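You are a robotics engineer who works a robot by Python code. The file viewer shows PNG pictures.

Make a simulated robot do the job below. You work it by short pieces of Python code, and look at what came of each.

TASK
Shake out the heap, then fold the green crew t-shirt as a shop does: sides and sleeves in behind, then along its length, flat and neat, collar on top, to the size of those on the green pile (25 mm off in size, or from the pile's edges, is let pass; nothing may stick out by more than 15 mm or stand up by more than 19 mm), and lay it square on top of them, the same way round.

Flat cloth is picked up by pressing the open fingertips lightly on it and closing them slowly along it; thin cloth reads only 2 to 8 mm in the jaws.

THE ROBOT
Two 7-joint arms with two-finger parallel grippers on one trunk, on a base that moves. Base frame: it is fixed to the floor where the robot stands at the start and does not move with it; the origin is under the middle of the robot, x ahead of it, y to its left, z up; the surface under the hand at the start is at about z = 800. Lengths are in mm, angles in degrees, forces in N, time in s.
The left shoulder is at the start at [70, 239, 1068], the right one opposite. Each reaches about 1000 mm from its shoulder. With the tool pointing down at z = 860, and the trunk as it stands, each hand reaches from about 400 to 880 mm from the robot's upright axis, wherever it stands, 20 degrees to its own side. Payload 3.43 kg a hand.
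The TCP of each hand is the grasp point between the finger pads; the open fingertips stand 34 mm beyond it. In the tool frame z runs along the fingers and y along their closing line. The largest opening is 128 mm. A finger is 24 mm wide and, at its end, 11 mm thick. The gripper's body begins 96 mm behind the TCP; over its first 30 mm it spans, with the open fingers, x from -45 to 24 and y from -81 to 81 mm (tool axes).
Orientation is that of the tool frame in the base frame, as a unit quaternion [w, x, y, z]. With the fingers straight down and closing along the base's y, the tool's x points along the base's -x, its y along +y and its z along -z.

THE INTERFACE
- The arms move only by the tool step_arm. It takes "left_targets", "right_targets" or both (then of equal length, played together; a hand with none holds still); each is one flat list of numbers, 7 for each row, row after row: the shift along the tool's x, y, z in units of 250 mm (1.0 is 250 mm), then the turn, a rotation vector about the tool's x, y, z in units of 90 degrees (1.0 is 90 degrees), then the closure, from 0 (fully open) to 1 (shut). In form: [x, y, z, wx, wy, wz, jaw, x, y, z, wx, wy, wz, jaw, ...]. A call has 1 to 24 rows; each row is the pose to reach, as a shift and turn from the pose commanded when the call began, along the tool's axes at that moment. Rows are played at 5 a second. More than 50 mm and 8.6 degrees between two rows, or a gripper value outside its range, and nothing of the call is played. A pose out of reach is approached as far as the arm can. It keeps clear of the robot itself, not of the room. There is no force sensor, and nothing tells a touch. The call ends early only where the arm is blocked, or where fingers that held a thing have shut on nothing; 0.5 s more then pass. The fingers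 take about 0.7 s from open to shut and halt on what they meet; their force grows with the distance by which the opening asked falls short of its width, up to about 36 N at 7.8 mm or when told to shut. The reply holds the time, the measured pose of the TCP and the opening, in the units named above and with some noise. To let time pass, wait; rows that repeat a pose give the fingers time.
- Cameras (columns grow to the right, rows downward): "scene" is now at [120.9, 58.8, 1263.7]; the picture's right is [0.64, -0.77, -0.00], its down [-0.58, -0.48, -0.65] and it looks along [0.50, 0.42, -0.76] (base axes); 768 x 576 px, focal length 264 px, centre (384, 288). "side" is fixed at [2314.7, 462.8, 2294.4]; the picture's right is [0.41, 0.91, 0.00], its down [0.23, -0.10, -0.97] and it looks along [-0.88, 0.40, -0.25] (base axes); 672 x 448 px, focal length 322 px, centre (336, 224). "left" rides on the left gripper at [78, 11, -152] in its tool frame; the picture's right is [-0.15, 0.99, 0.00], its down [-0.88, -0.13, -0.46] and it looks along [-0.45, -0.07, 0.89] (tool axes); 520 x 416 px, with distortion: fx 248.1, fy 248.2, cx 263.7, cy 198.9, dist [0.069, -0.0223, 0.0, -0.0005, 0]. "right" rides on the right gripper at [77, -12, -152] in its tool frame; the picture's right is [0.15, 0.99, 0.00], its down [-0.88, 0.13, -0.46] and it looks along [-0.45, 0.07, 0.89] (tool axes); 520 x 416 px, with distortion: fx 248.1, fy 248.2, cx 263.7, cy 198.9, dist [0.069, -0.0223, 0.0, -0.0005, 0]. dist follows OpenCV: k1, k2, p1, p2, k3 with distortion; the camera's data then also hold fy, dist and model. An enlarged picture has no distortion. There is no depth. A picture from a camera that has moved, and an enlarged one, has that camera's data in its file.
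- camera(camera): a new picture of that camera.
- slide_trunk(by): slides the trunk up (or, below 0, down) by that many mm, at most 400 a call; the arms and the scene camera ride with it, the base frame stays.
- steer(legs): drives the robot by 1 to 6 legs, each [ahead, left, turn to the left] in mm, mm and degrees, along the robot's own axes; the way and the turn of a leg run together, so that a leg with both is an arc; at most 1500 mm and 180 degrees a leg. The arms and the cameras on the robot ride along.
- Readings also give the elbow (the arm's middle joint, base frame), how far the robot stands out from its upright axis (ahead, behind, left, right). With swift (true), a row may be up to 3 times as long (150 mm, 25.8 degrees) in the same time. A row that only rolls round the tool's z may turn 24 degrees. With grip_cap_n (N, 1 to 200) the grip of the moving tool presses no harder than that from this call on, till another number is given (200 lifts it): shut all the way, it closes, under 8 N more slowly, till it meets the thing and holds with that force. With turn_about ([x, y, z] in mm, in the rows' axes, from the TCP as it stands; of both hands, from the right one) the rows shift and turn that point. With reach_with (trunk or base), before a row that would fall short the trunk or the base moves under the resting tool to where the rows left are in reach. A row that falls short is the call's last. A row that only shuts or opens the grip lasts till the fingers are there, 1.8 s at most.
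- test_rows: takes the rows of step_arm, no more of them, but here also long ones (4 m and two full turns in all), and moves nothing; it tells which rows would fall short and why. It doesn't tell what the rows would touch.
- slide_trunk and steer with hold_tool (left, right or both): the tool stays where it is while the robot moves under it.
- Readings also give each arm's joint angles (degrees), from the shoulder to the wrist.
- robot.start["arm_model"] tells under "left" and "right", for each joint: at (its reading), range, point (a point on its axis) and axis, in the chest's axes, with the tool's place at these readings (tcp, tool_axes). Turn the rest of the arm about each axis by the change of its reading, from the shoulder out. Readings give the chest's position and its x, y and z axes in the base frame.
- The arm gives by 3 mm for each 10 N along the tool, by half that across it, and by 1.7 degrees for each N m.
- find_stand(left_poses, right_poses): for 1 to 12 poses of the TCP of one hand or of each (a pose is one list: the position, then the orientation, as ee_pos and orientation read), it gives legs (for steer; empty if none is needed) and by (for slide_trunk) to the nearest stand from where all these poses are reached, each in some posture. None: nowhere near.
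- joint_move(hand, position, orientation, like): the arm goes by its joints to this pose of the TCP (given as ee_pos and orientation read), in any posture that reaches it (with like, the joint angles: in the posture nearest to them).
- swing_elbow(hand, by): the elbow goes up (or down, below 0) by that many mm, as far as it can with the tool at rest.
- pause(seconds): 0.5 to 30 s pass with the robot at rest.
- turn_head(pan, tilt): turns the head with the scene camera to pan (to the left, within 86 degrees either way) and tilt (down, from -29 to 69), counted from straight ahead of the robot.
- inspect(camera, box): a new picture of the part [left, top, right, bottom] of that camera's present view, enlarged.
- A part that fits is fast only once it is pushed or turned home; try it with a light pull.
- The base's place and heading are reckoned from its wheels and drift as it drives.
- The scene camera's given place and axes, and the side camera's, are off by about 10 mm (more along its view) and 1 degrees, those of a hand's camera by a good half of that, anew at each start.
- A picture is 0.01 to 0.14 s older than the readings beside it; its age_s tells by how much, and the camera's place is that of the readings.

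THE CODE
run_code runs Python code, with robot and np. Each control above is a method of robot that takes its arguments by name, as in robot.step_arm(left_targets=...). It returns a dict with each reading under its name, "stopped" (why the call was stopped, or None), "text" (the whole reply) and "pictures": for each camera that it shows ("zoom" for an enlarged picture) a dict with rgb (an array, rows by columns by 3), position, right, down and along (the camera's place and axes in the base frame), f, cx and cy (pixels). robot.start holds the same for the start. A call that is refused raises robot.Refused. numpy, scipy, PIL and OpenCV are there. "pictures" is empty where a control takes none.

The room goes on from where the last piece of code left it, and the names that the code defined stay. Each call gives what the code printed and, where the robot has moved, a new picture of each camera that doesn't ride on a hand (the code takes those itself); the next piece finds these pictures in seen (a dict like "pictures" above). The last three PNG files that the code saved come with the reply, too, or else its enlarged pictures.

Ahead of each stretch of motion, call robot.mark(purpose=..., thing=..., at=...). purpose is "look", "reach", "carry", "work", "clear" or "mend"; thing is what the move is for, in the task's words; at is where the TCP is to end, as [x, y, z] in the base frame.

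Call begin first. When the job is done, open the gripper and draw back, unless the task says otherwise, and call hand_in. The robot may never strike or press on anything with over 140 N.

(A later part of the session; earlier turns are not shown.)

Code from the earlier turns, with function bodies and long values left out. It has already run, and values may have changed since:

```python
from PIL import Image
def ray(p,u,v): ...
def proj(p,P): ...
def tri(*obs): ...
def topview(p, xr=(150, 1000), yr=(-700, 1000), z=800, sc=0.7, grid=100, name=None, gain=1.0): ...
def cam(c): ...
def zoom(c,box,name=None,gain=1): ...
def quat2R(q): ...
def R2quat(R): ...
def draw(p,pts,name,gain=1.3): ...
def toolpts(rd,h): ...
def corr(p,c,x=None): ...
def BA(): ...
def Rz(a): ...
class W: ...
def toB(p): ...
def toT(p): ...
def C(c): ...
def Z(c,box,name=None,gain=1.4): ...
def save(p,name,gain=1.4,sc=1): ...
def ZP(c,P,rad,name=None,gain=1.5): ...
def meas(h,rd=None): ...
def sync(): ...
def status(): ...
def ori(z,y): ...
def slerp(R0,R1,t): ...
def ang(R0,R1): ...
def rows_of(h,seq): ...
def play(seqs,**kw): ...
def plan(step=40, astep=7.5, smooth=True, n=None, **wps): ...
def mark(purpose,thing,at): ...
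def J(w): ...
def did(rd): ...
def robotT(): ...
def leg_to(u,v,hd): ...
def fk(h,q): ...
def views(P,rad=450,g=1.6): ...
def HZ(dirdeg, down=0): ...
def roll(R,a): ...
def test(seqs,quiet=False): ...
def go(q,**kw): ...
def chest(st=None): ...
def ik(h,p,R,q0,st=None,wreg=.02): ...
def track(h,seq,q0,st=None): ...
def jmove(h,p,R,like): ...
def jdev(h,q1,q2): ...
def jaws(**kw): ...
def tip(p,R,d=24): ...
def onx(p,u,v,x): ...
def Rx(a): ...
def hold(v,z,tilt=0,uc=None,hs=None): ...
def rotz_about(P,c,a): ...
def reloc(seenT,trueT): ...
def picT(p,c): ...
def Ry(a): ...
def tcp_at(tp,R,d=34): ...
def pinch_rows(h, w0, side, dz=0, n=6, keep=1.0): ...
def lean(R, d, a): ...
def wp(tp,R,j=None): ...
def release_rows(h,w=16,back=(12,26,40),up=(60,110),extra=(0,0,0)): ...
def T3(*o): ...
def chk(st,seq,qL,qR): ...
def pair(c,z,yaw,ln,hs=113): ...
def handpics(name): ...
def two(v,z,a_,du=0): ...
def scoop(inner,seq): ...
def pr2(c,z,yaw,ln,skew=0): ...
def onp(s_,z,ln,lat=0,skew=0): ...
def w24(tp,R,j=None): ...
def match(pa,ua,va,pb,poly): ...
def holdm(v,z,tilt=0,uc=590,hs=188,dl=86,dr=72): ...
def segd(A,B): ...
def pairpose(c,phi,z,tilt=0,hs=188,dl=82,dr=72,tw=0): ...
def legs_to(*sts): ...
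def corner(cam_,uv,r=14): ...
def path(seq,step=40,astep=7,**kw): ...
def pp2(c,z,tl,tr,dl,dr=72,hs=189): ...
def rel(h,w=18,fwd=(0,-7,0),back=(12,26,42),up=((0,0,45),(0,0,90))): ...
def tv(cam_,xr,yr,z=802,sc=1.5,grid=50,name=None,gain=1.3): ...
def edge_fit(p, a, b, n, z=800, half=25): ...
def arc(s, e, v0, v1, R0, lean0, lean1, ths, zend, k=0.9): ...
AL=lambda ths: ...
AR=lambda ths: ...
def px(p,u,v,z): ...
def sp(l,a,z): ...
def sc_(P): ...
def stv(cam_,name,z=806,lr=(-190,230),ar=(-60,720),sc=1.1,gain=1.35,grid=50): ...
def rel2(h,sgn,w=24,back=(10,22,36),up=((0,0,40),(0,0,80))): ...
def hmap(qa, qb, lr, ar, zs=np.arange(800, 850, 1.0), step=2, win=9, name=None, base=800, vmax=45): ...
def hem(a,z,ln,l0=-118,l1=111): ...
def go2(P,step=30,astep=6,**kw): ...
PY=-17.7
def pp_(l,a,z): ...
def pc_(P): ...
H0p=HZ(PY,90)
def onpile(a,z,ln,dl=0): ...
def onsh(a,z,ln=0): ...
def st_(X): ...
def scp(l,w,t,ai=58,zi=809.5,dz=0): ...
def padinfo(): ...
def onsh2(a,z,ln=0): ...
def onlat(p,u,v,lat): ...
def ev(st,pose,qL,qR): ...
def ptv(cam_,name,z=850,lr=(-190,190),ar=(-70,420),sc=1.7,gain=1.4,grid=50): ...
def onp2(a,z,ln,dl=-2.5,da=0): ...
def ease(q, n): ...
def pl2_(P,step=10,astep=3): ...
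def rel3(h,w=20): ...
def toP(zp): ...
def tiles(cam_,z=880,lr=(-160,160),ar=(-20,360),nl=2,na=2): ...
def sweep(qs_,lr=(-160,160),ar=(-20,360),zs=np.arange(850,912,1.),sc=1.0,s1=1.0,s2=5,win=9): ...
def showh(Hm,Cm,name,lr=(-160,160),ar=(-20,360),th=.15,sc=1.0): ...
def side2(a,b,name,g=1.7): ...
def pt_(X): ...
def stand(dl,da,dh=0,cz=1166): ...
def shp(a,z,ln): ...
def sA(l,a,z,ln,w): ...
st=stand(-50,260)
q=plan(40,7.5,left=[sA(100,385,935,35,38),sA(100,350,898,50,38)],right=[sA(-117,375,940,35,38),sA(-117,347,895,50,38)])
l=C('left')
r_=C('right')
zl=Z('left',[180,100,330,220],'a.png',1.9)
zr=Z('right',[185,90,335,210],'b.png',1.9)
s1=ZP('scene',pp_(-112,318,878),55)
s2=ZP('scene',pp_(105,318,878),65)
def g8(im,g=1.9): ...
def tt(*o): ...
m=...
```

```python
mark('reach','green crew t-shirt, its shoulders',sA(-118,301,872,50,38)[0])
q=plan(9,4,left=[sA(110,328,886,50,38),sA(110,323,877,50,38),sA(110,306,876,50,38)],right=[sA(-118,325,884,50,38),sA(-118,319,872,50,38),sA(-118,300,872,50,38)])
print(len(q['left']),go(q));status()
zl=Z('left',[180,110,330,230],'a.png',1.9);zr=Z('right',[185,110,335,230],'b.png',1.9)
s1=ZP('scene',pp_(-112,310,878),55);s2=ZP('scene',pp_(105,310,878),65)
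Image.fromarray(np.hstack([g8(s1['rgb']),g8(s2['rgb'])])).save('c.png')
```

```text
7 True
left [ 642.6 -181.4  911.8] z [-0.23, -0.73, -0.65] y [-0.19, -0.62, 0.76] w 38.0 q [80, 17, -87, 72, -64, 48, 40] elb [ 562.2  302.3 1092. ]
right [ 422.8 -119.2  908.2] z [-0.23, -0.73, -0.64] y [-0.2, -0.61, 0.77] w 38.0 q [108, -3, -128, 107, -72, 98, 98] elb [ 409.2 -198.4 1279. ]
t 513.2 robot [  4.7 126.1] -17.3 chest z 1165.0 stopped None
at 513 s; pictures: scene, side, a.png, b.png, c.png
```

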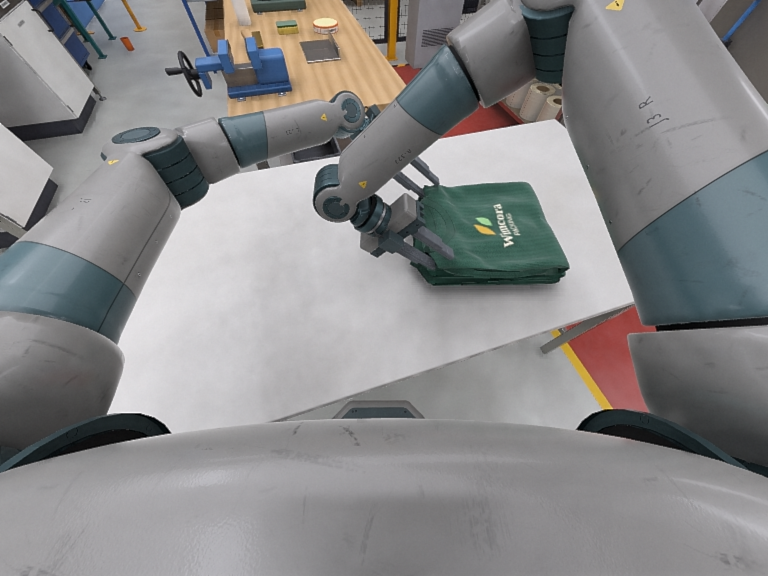

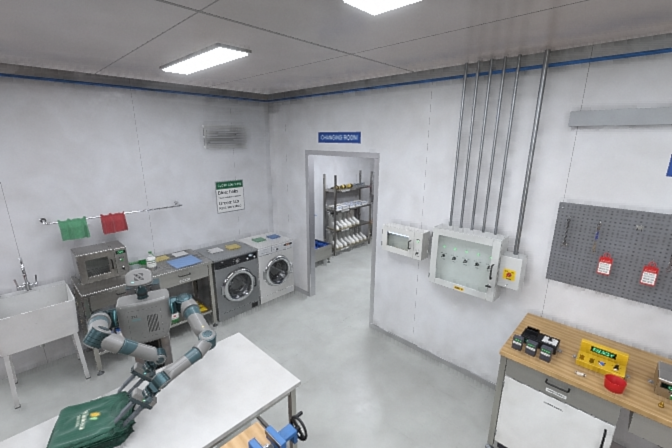

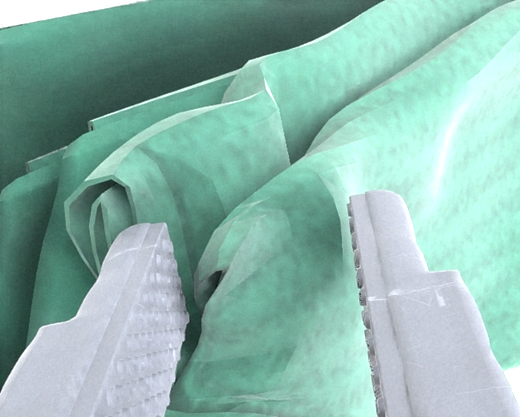

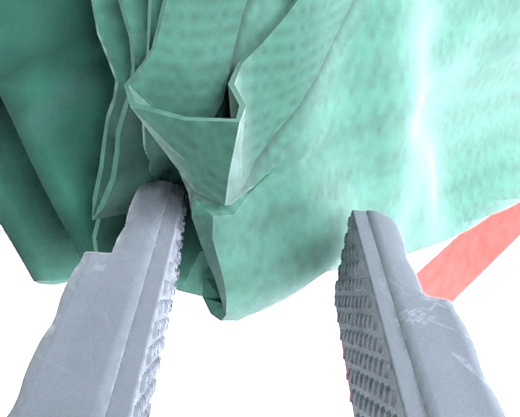

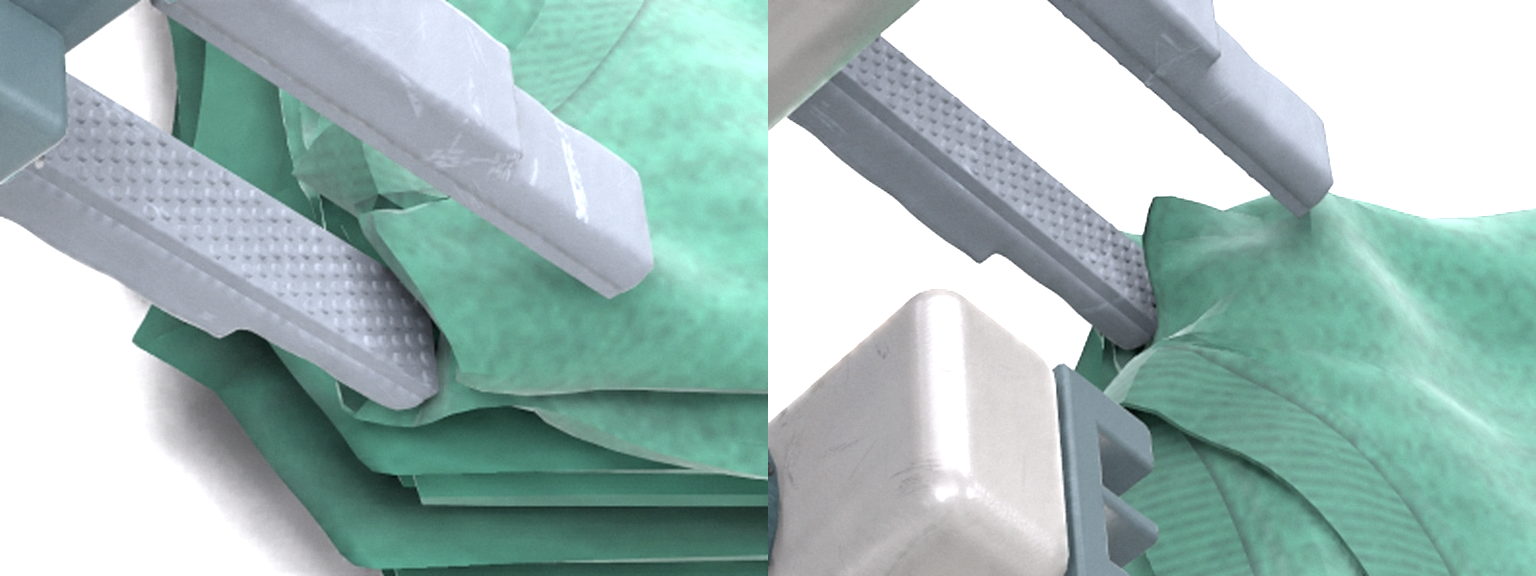

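```python
Lq=[sA(110,302,877,50,38),sA(110,298,878,50,36)]+[sA(110,297,878+d,50,w) for w,d in((29,0),(22,0),(15,1),(9,2),(0,3),(0,3))]
Rq=[sA(-118,296,873,50,38),sA(-118,292,875,50,36)]+[sA(-118,291,876+d,50,w) for w,d in((29,0),(22,0),(15,1),(9,2),(0,3),(0,3))]
print(go(dict(left=Lq,right=Rq)));status()
def look4(a=305):
    global zl,zr,s1,s2
    zl=Z('left',[180,110,330,230],None);zr=Z('right',[185,110,335,230],None)
    Image.fromarray(np.hstack([g8(zl['rgb']),g8(zr['rgb'])])).save('b.png')
    s1=ZP('scene',pp_(-112,a,878),65);s2=ZP('scene',pp_(105,a,878),75)
    Image.fromarray(np.hstack([g8(s1['rgb']),g8(s2['rgb'])])).save('c.png')
look4()
```

```text
True
left [ 643.6 -180.6  904.2] z [-0.23, -0.73, -0.64] y [-0.19, -0.61, 0.77] w 4.2 q [79, 17, -87, 72, -64, 48, 40] elb [ 561.3  302.7 1086. ]
right [ 423.2 -118.2  902.5] z [-0.23, -0.73, -0.64] y [-0.19, -0.61, 0.77] w 5.3 q [107, -3, -128, 106, -73, 98, 98] elb [ 410.4 -195.7 1274. ]
t 514.9 robot [  4.7 126.1] -17.3 chest z 1165.0 stopped None
at 515 s; pictures: scene, side, b.png, c.png
```

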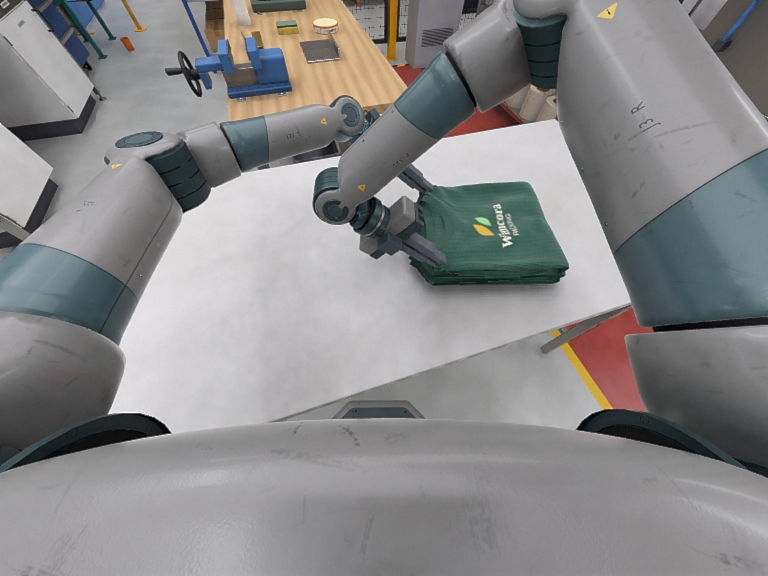

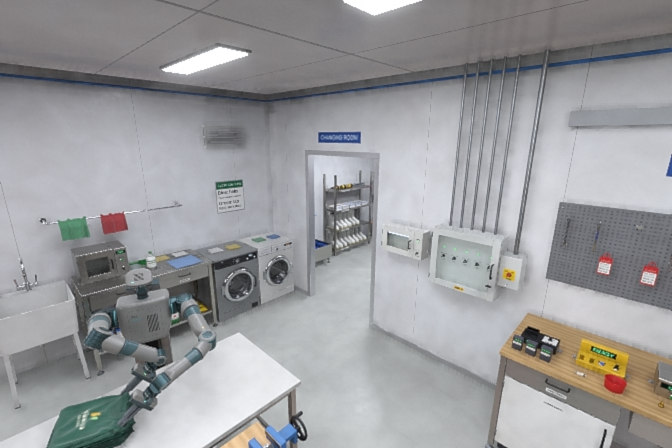

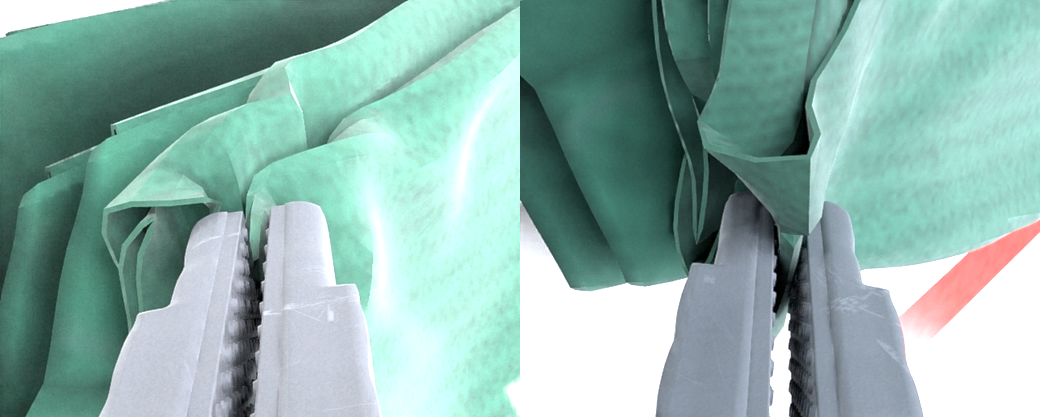

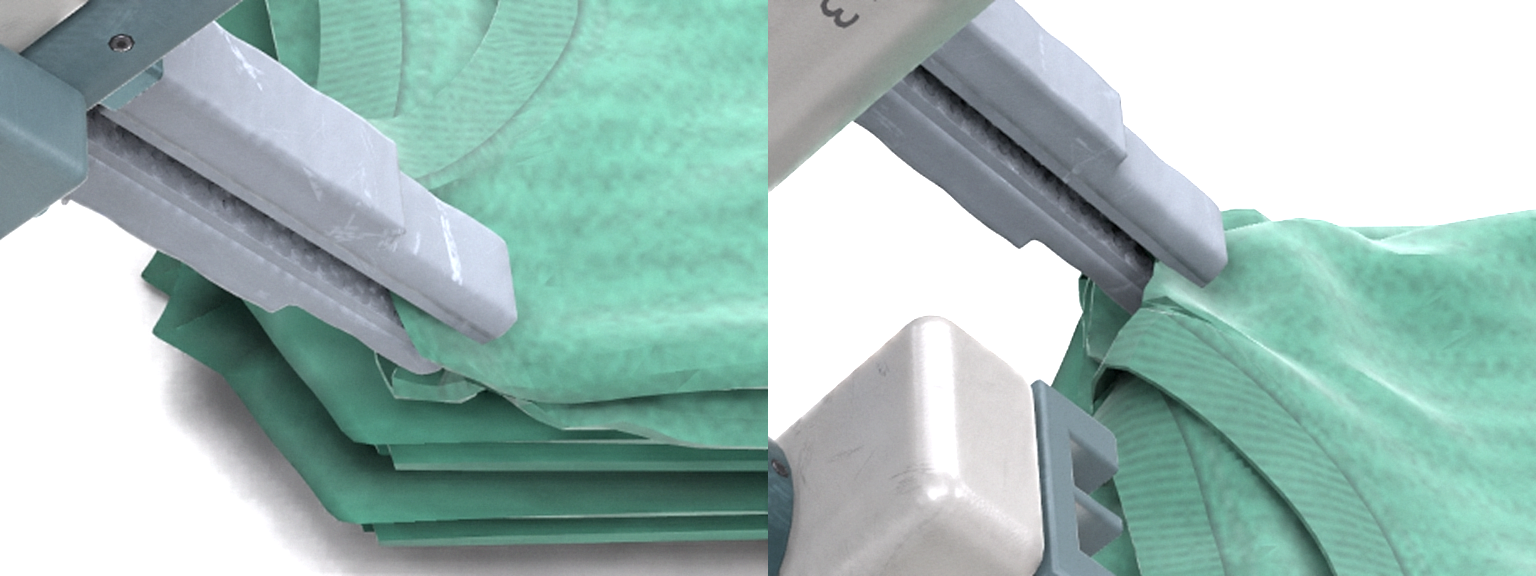

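```python
mark('work','green crew t-shirt, draw the top half to length',sA(-119,335,900,50,0)[0])
q=plan(8,4,left=[sA(111,299,897,50,0),sA(114,312,916,50,0)],right=[sA(-118,293,895,50,0),sA(-119,309,916,50,0)])
print(len(q['left']),go(q));status()
look4(310)
ZP('scene',pp_(0,170,870),230,'a.png',1.6);
```

```text
6 True
left [ 651.3 -166.9  938.5] z [-0.23, -0.73, -0.64] y [-0.19, -0.61, 0.76] w 4.2 q [82, 18, -86, 74, -63, 50, 41] elb [ 565.8  315.  1106. ]
right [ 427.6 -100.2  938.8] z [-0.23, -0.73, -0.64] y [-0.19, -0.61, 0.77] w 5.3 q [110, -4, -125, 106, -69, 101, 97] elb [ 405.6 -186.9 1297. ]
t 517.0 robot [  4.7 126.1] -17.3 chest z 1165.0 stopped None
at 518 s; pictures: scene, side, b.png, c.png, a.png
```

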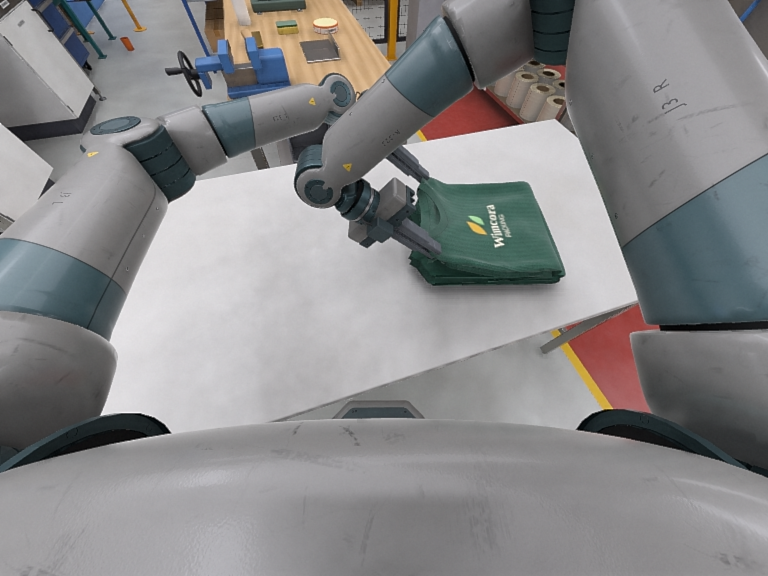

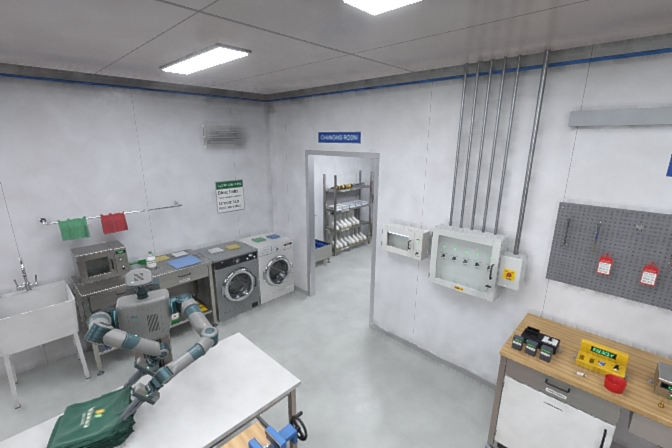

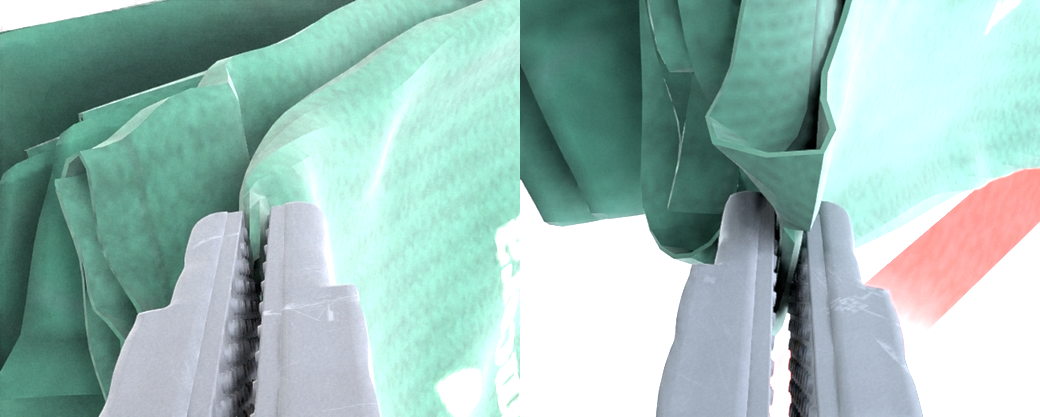

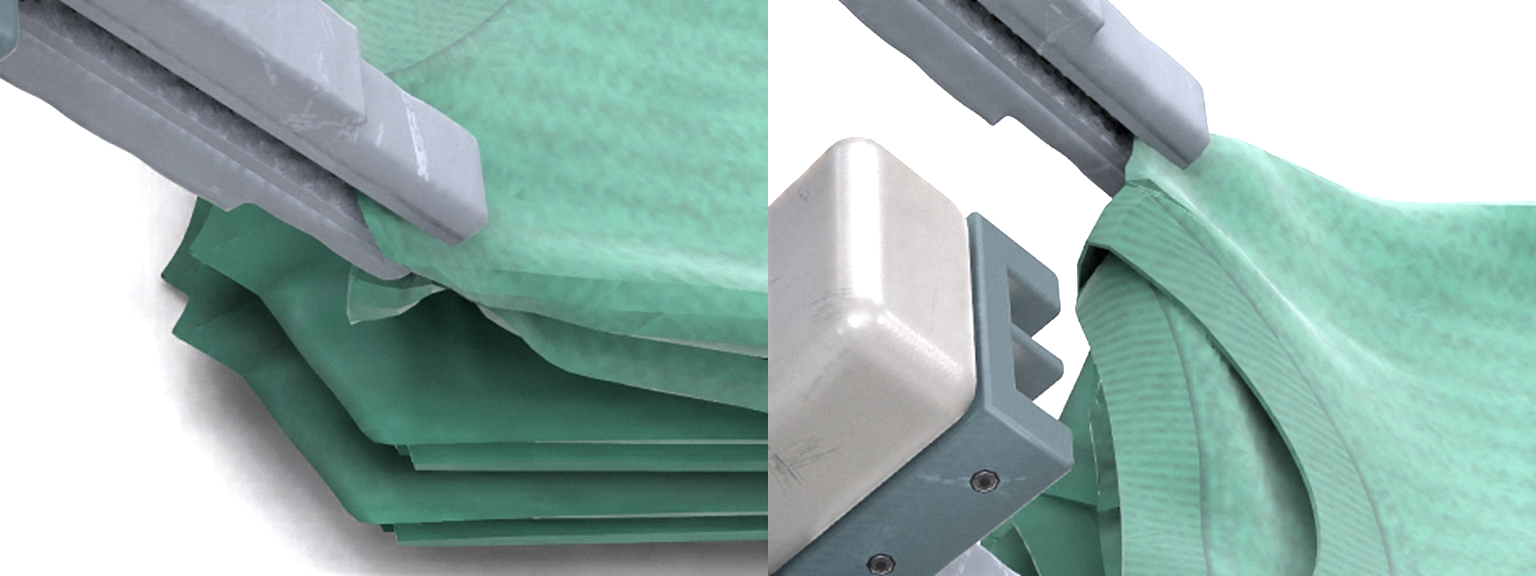

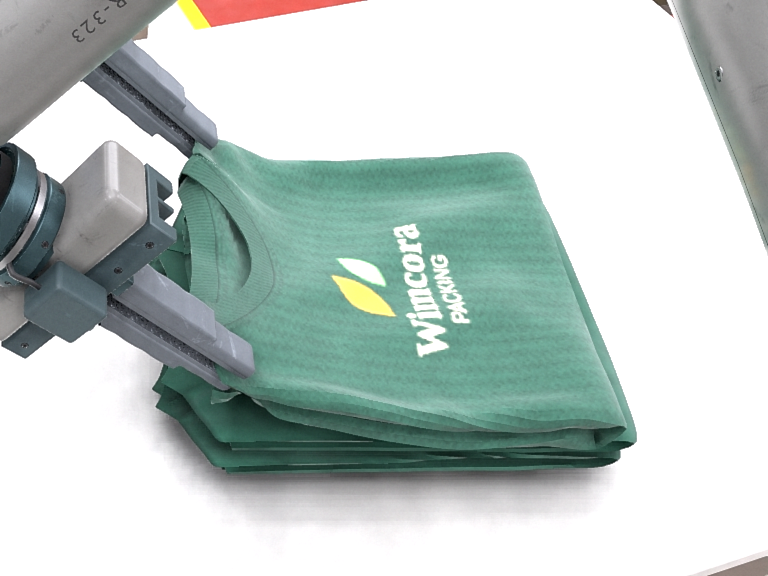

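```python
mark('mend','green crew t-shirt, let the nipped hem drop',sA(-119,309,916,50,16)[0])
print(go(dict(right=[sA(-119,309,916,50,12),sA(-119,309,916,50,17),sA(-119,309,916,50,17)])));status()
look4(310)
ZP('scene',pp_(0,170,870),230,'a.png',1.6);
```

```text
True
left [ 651.3 -167.   938.5] z [-0.23, -0.73, -0.64] y [-0.19, -0.61, 0.76] w 4.2 q [82, 18, -86, 74, -63, 51, 41] elb [ 564.9  315.4 1106.1]
right [ 426.9 -103.6  943.6] z [-0.24, -0.73, -0.64] y [-0.19, -0.61, 0.77] w 17.5 q [111, -3, -124, 106, -69, 101, 97] elb [ 403.  -190.1 1301. ]
t 518.6 robot [  4.7 126.1] -17.3 chest z 1165.0 stopped None
at 519 s; pictures: scene, side, b.png, c.png, a.png
```

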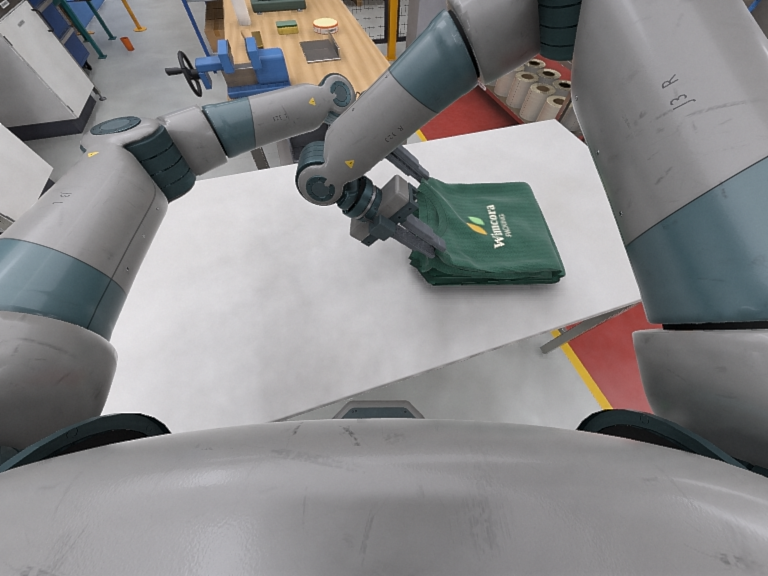

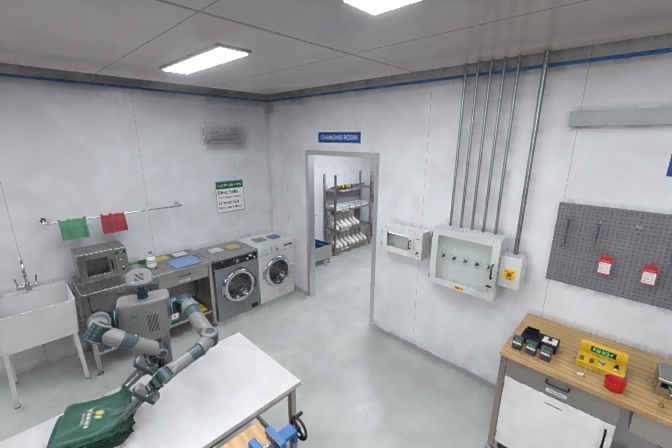

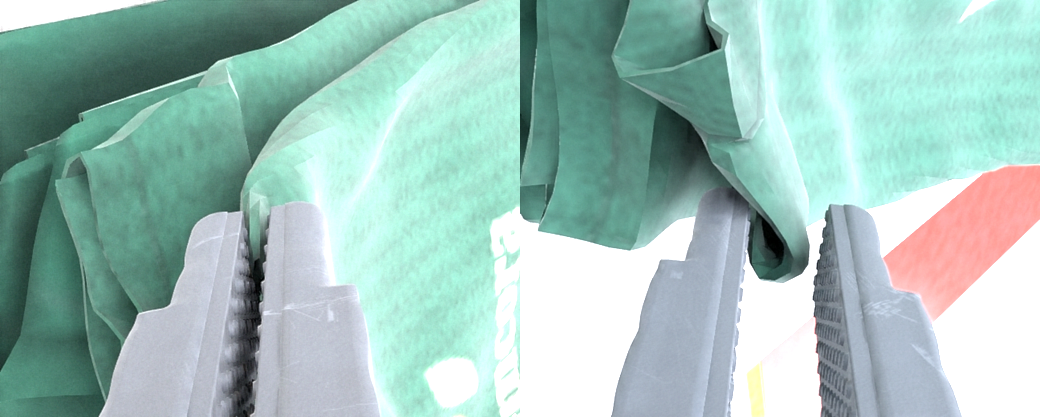

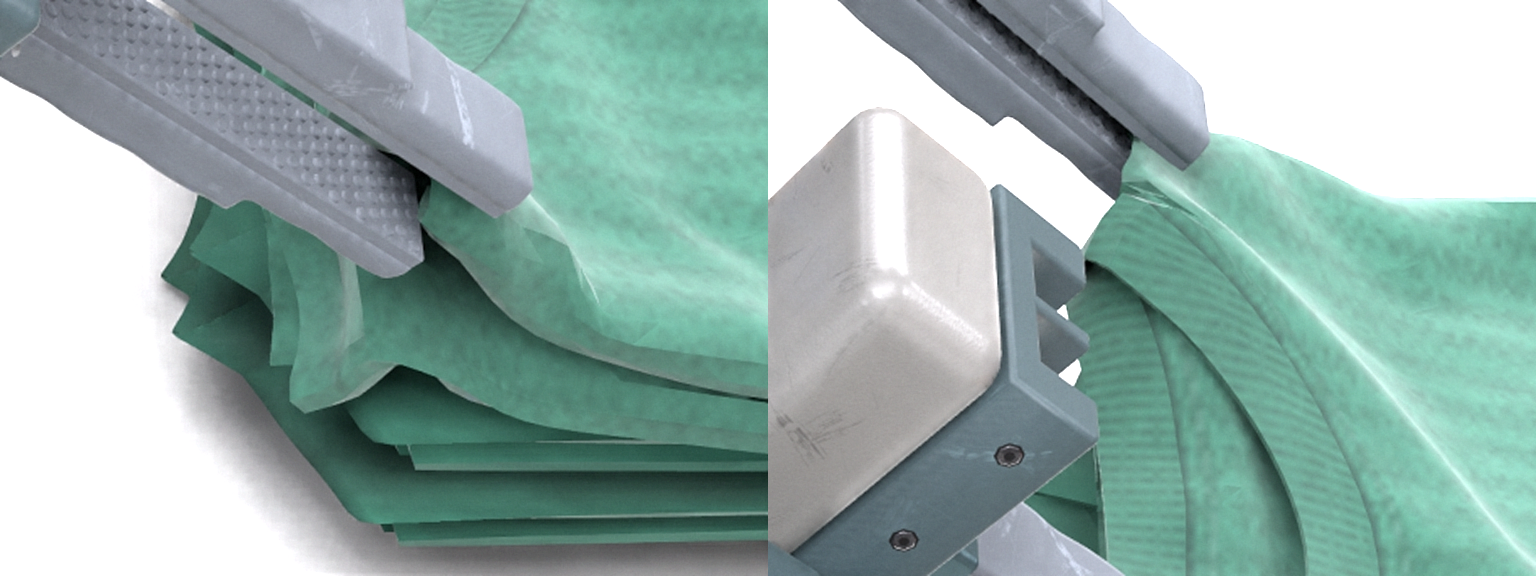

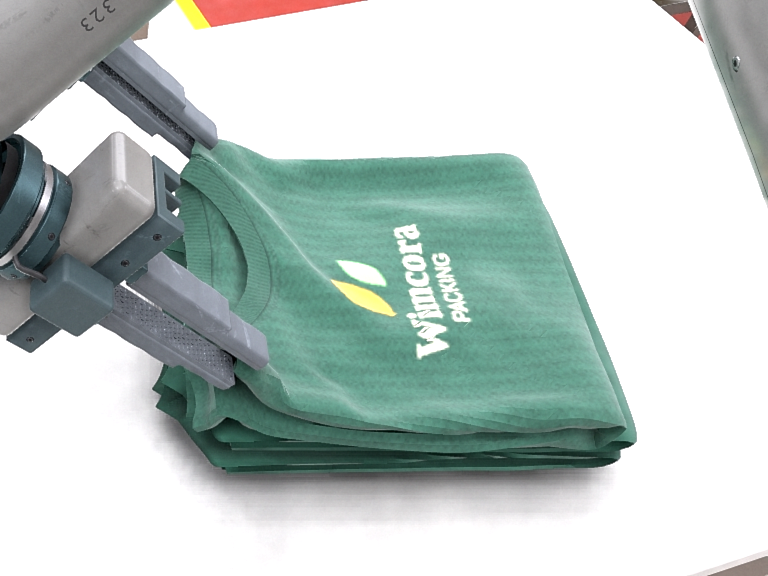

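```python
print('corner',tt((zr,255,281),(s1,424,207)))
q=dict(right=[sA(-118,308,909,50,25),sA(-116,304,902,50,32),sA(-114,297,899,50,32),sA(-114,290,899,50,32)])
print(go(q));status()
look4(310)
```

```text
corner ((-125.7, 311.0, 927.3), [1.5, 1.5])
True
left [ 651.2 -167.1  938.5] z [-0.23, -0.73, -0.64] y [-0.19, -0.61, 0.76] w 4.2 q [82, 18, -86, 74, -63, 51, 41] elb [ 565.8  315.  1106. ]
right [ 424.4 -128.3  932.8] z [-0.24, -0.73, -0.64] y [-0.19, -0.61, 0.77] w 32.3 q [110, -1, -126, 108, -71, 100, 97] elb [ 400.6 -209.9 1297. ]
t 520.2 robot [  4.7 126.1] -17.3 chest z 1165.0 stopped None
at 520 s; pictures: scene, side, b.png, c.png
```

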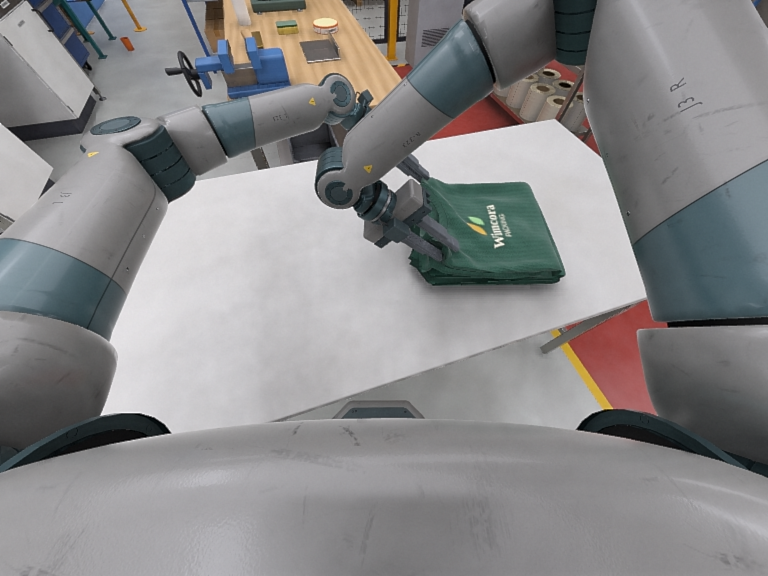

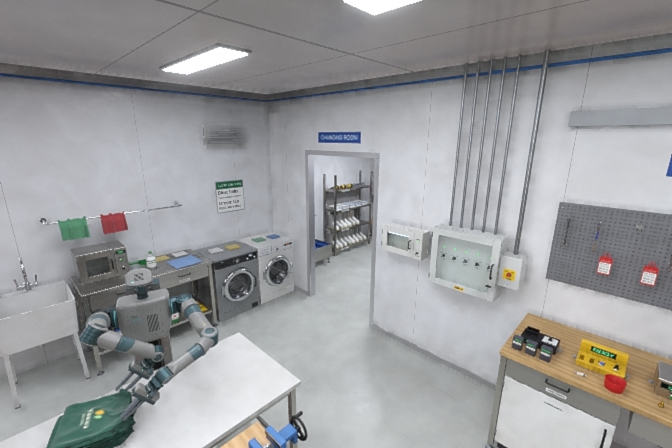

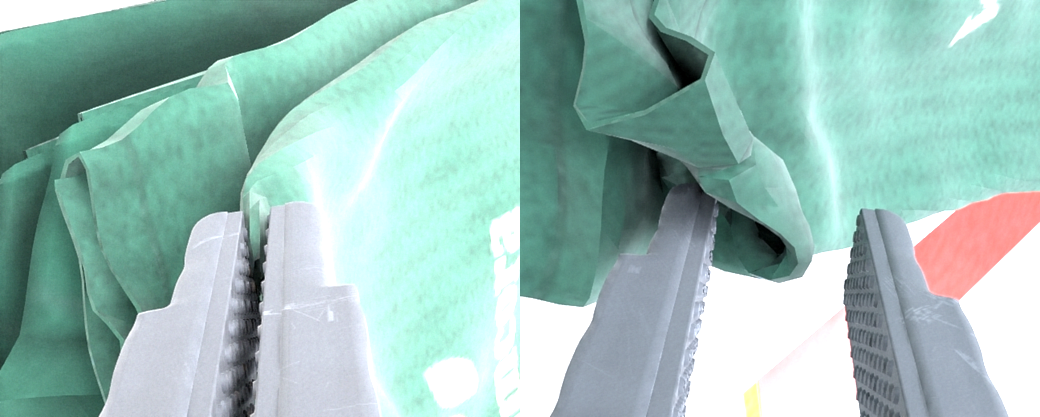

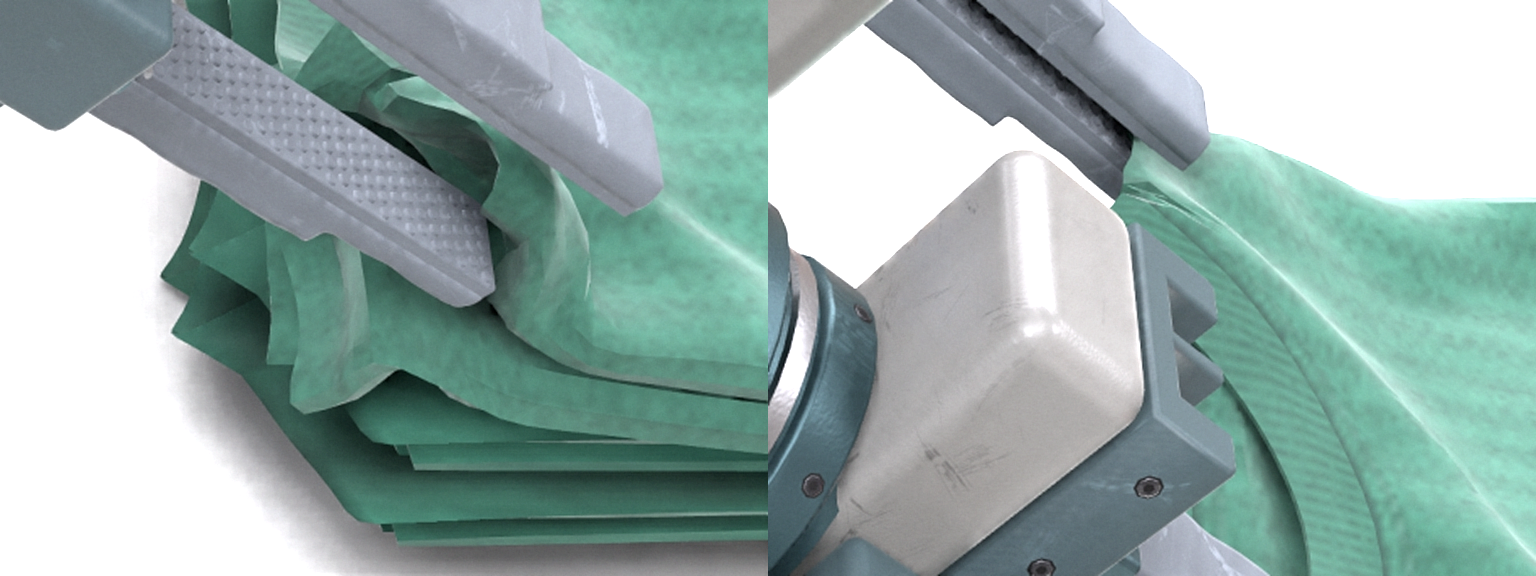

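```python
Rq=[sA(-114,290,899,43,38),sA(-114,290,899,36,42),sA(-114,290,898,29,42),sA(-114,290,897,25,40)]+[sA(-114,290,897,25,w) for w in(32,24,16,9,0,0)]
print(go(dict(right=Rq)));status()
look4(310)
```

```text
True
left [ 651.5 -167.4  938.9] z [-0.23, -0.73, -0.64] y [-0.19, -0.61, 0.76] w 4.2 q [82, 18, -86, 74, -63, 51, 41] elb [ 565.8  315.  1106. ]
right [ 423.8 -131.4  928.2] z [-0.13, -0.4, -0.91] y [-0.27, -0.86, 0.42] w 3.8 q [112, 15, -120, 118, -78, 85, 95] elb [ 357.3 -316.6 1309. ]
t 523.1 robot [  4.7 126.1] -17.3 chest z 1164.6 stopped None
at 523 s; pictures: scene, side, b.png, c.png
```

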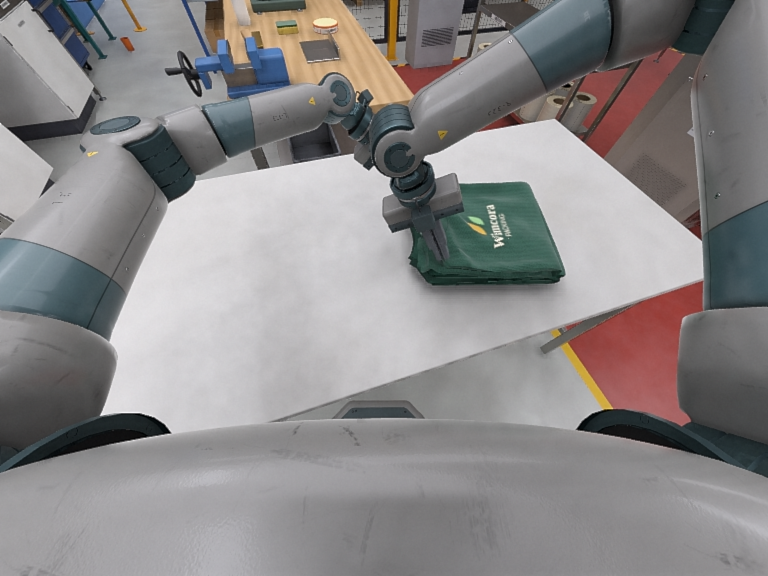

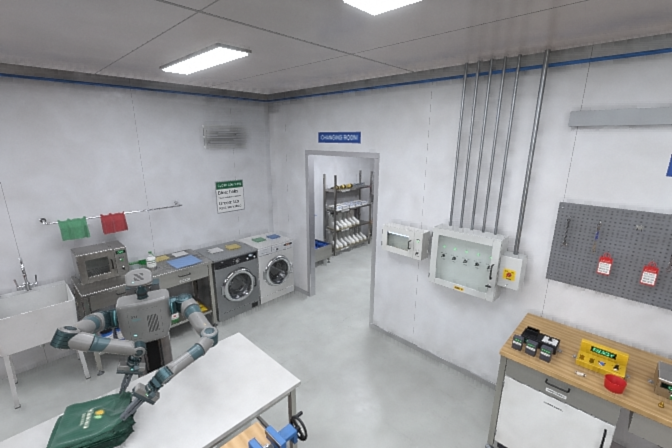

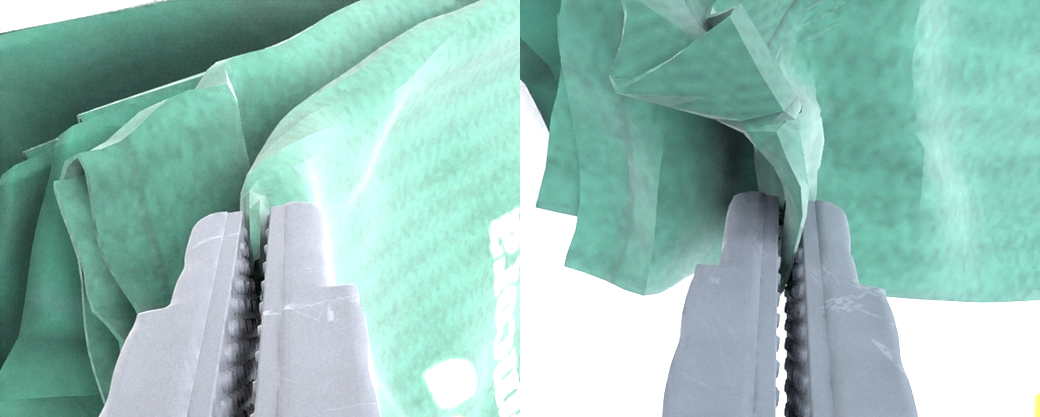

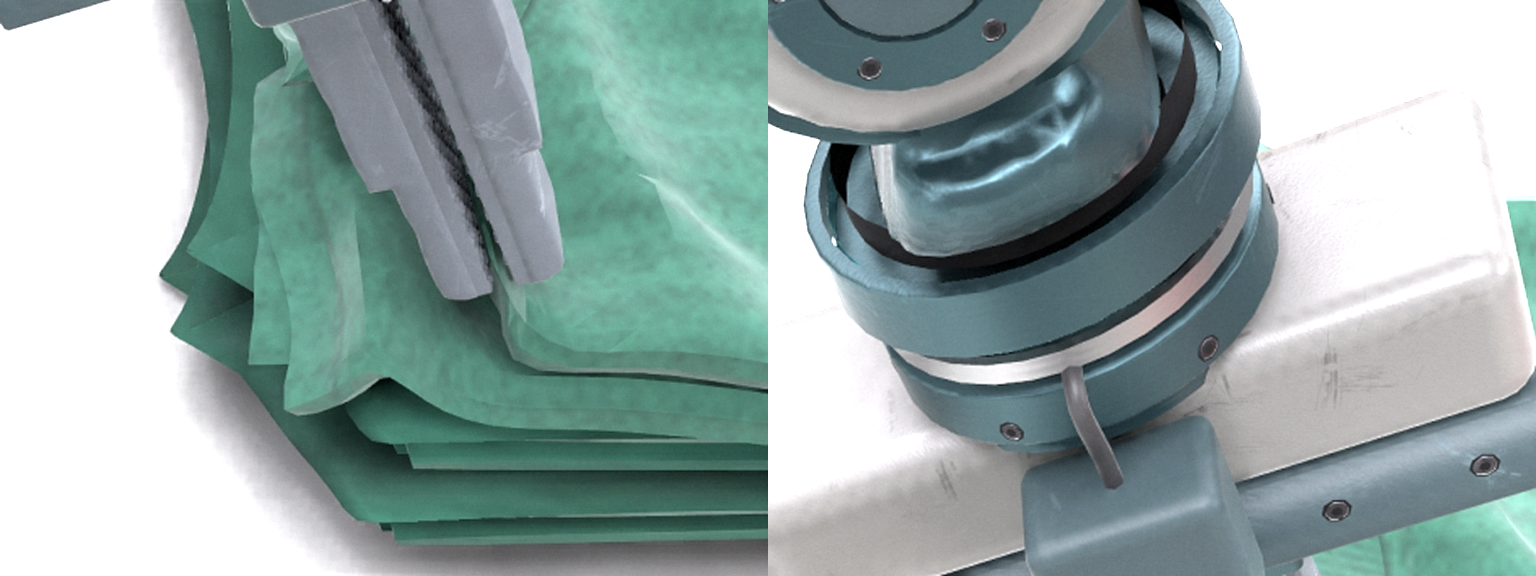

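```python
mark('work','green crew t-shirt, draw the top half to length',sA(-122,338,918,50,0)[0])
q=plan(7,4,left=[sA(114,313,917,50,0),sA(115,322,918,50,0),sA(115,338,918,50,0)],right=[sA(-117,302,910,38,0),sA(-121,320,918,50,0),sA(-122,338,918,50,0)])
print(len(q['left']),go(q));status()
look4(335)
ZP('scene',pp_(0,170,870),230,'a.png',1.6);
```

```text
10 True
left [ 660.9 -142.6  940.9] z [-0.23, -0.73, -0.64] y [-0.19, -0.61, 0.77] w 4.2 q [81, 21, -86, 75, -62, 52, 39] elb [ 566.4  335.6 1106. ]
right [434.5 -70.6 941. ] z [-0.23, -0.73, -0.64] y [-0.2, -0.61, 0.77] w 3.4 q [110, -8, -123, 102, -67, 102, 97] elb [ 409.2 -159.9 1294. ]
t 525.6 robot [  4.7 126.1] -17.3 chest z 1164.6 stopped None
at 527 s; pictures: scene, side, b.png, c.png, a.png
```

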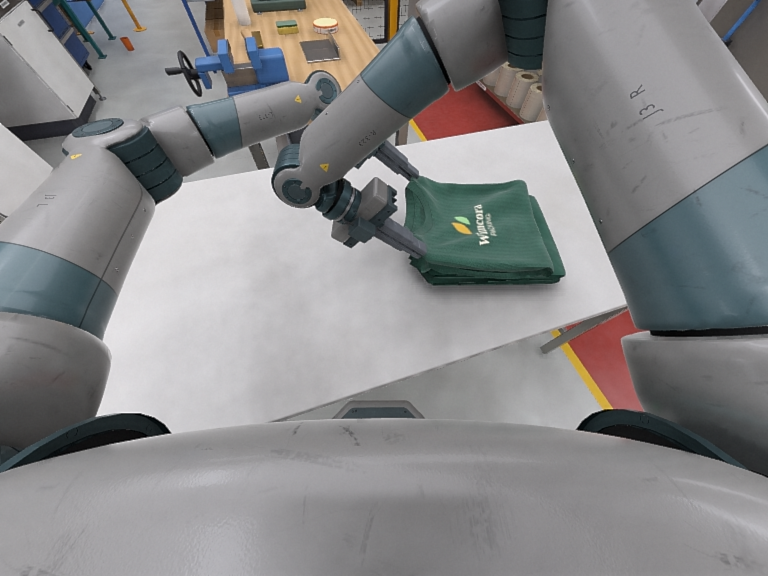

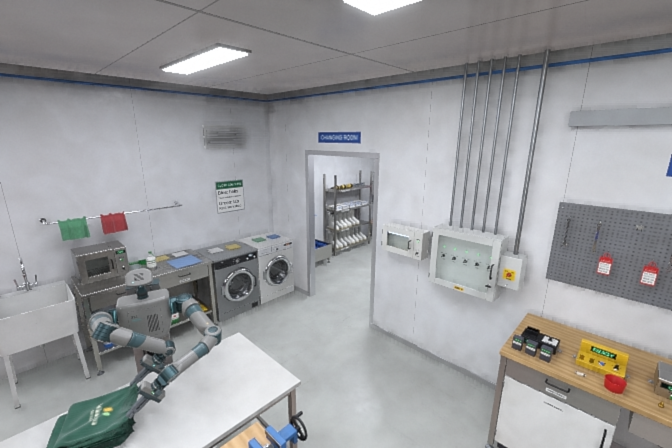

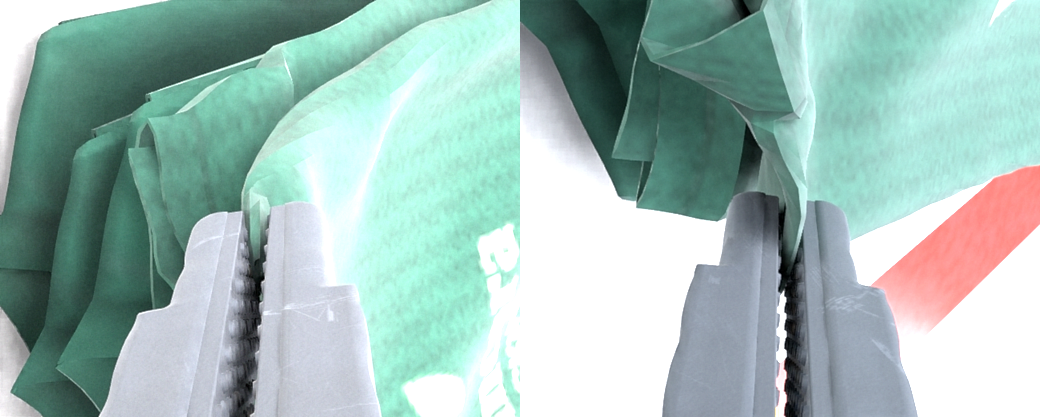

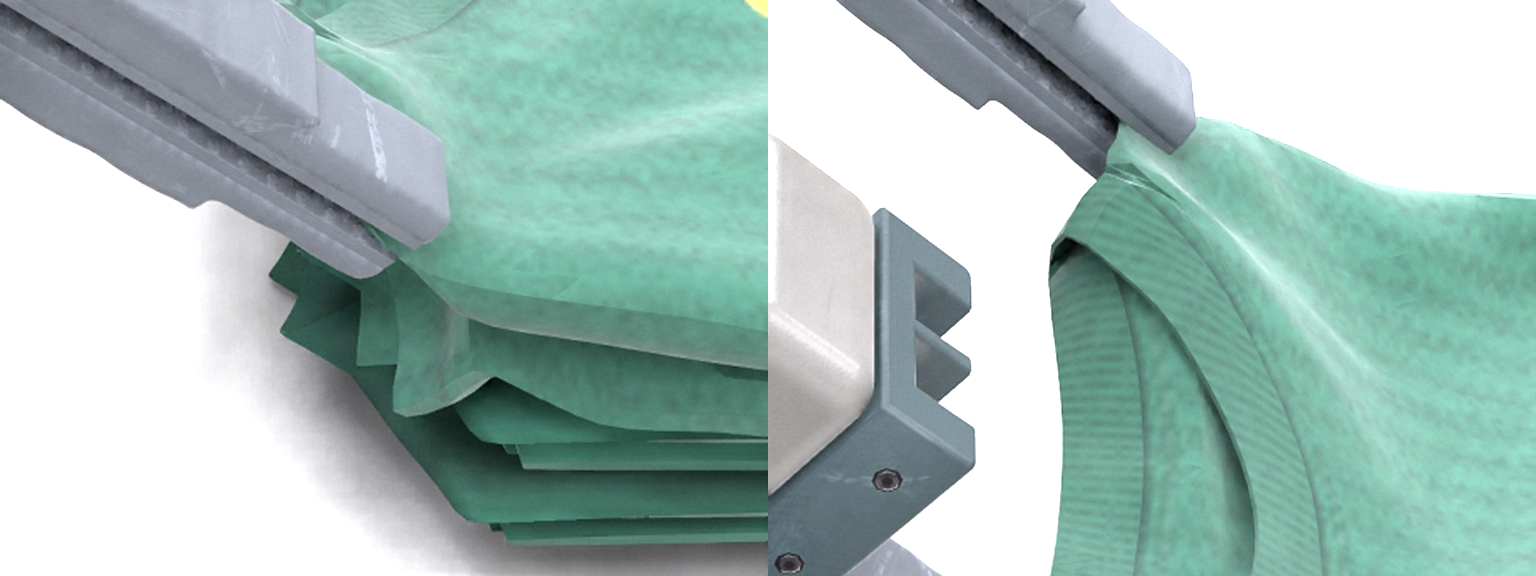

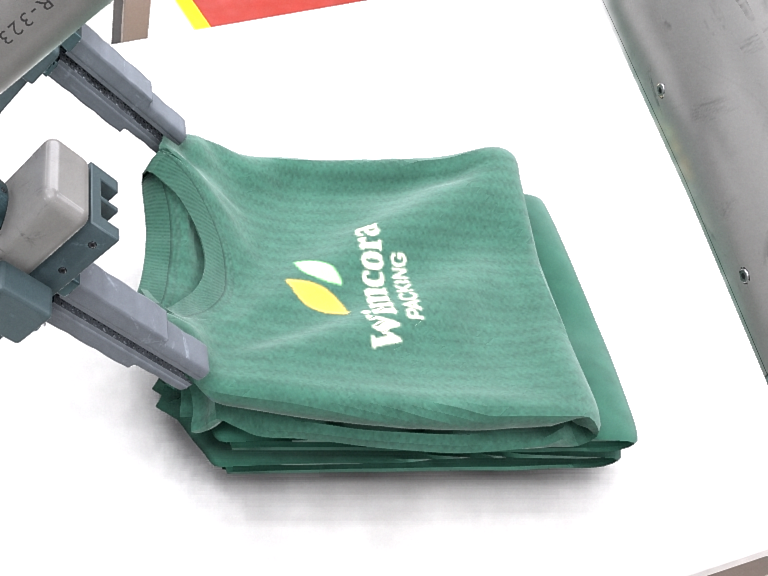

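```python
print('near hem corner',tt((zr,117,208),(s1,394,412)))
print('near hem corner2',tt((zr,93,157),(s1,357,364)))
o,d=ray(zl,141,120);print('far hem',pt_(o+d*(869-o[2])/d[2]))
qa=ptv('scene','a.png',z=885)
l=C('left');r_=C('right')
Image.fromarray(np.clip(np.hstack([l['rgb'],r_['rgb']])*1.3,0,255).astype(np.uint8)).save('b.png')
ZP('side',pp_(0,170,870),260,'c.png',1.6);
```

```text
near hem corner ((-134.4, 331.9, 863.2), [1.3, 1.3])
near hem corner2 ((-119.2, 339.1, 860.3), [1.2, 1.2])
far hem (139.5, 322.5, 869.0)
at 531 s; pictures: a.png, b.png, c.png
```

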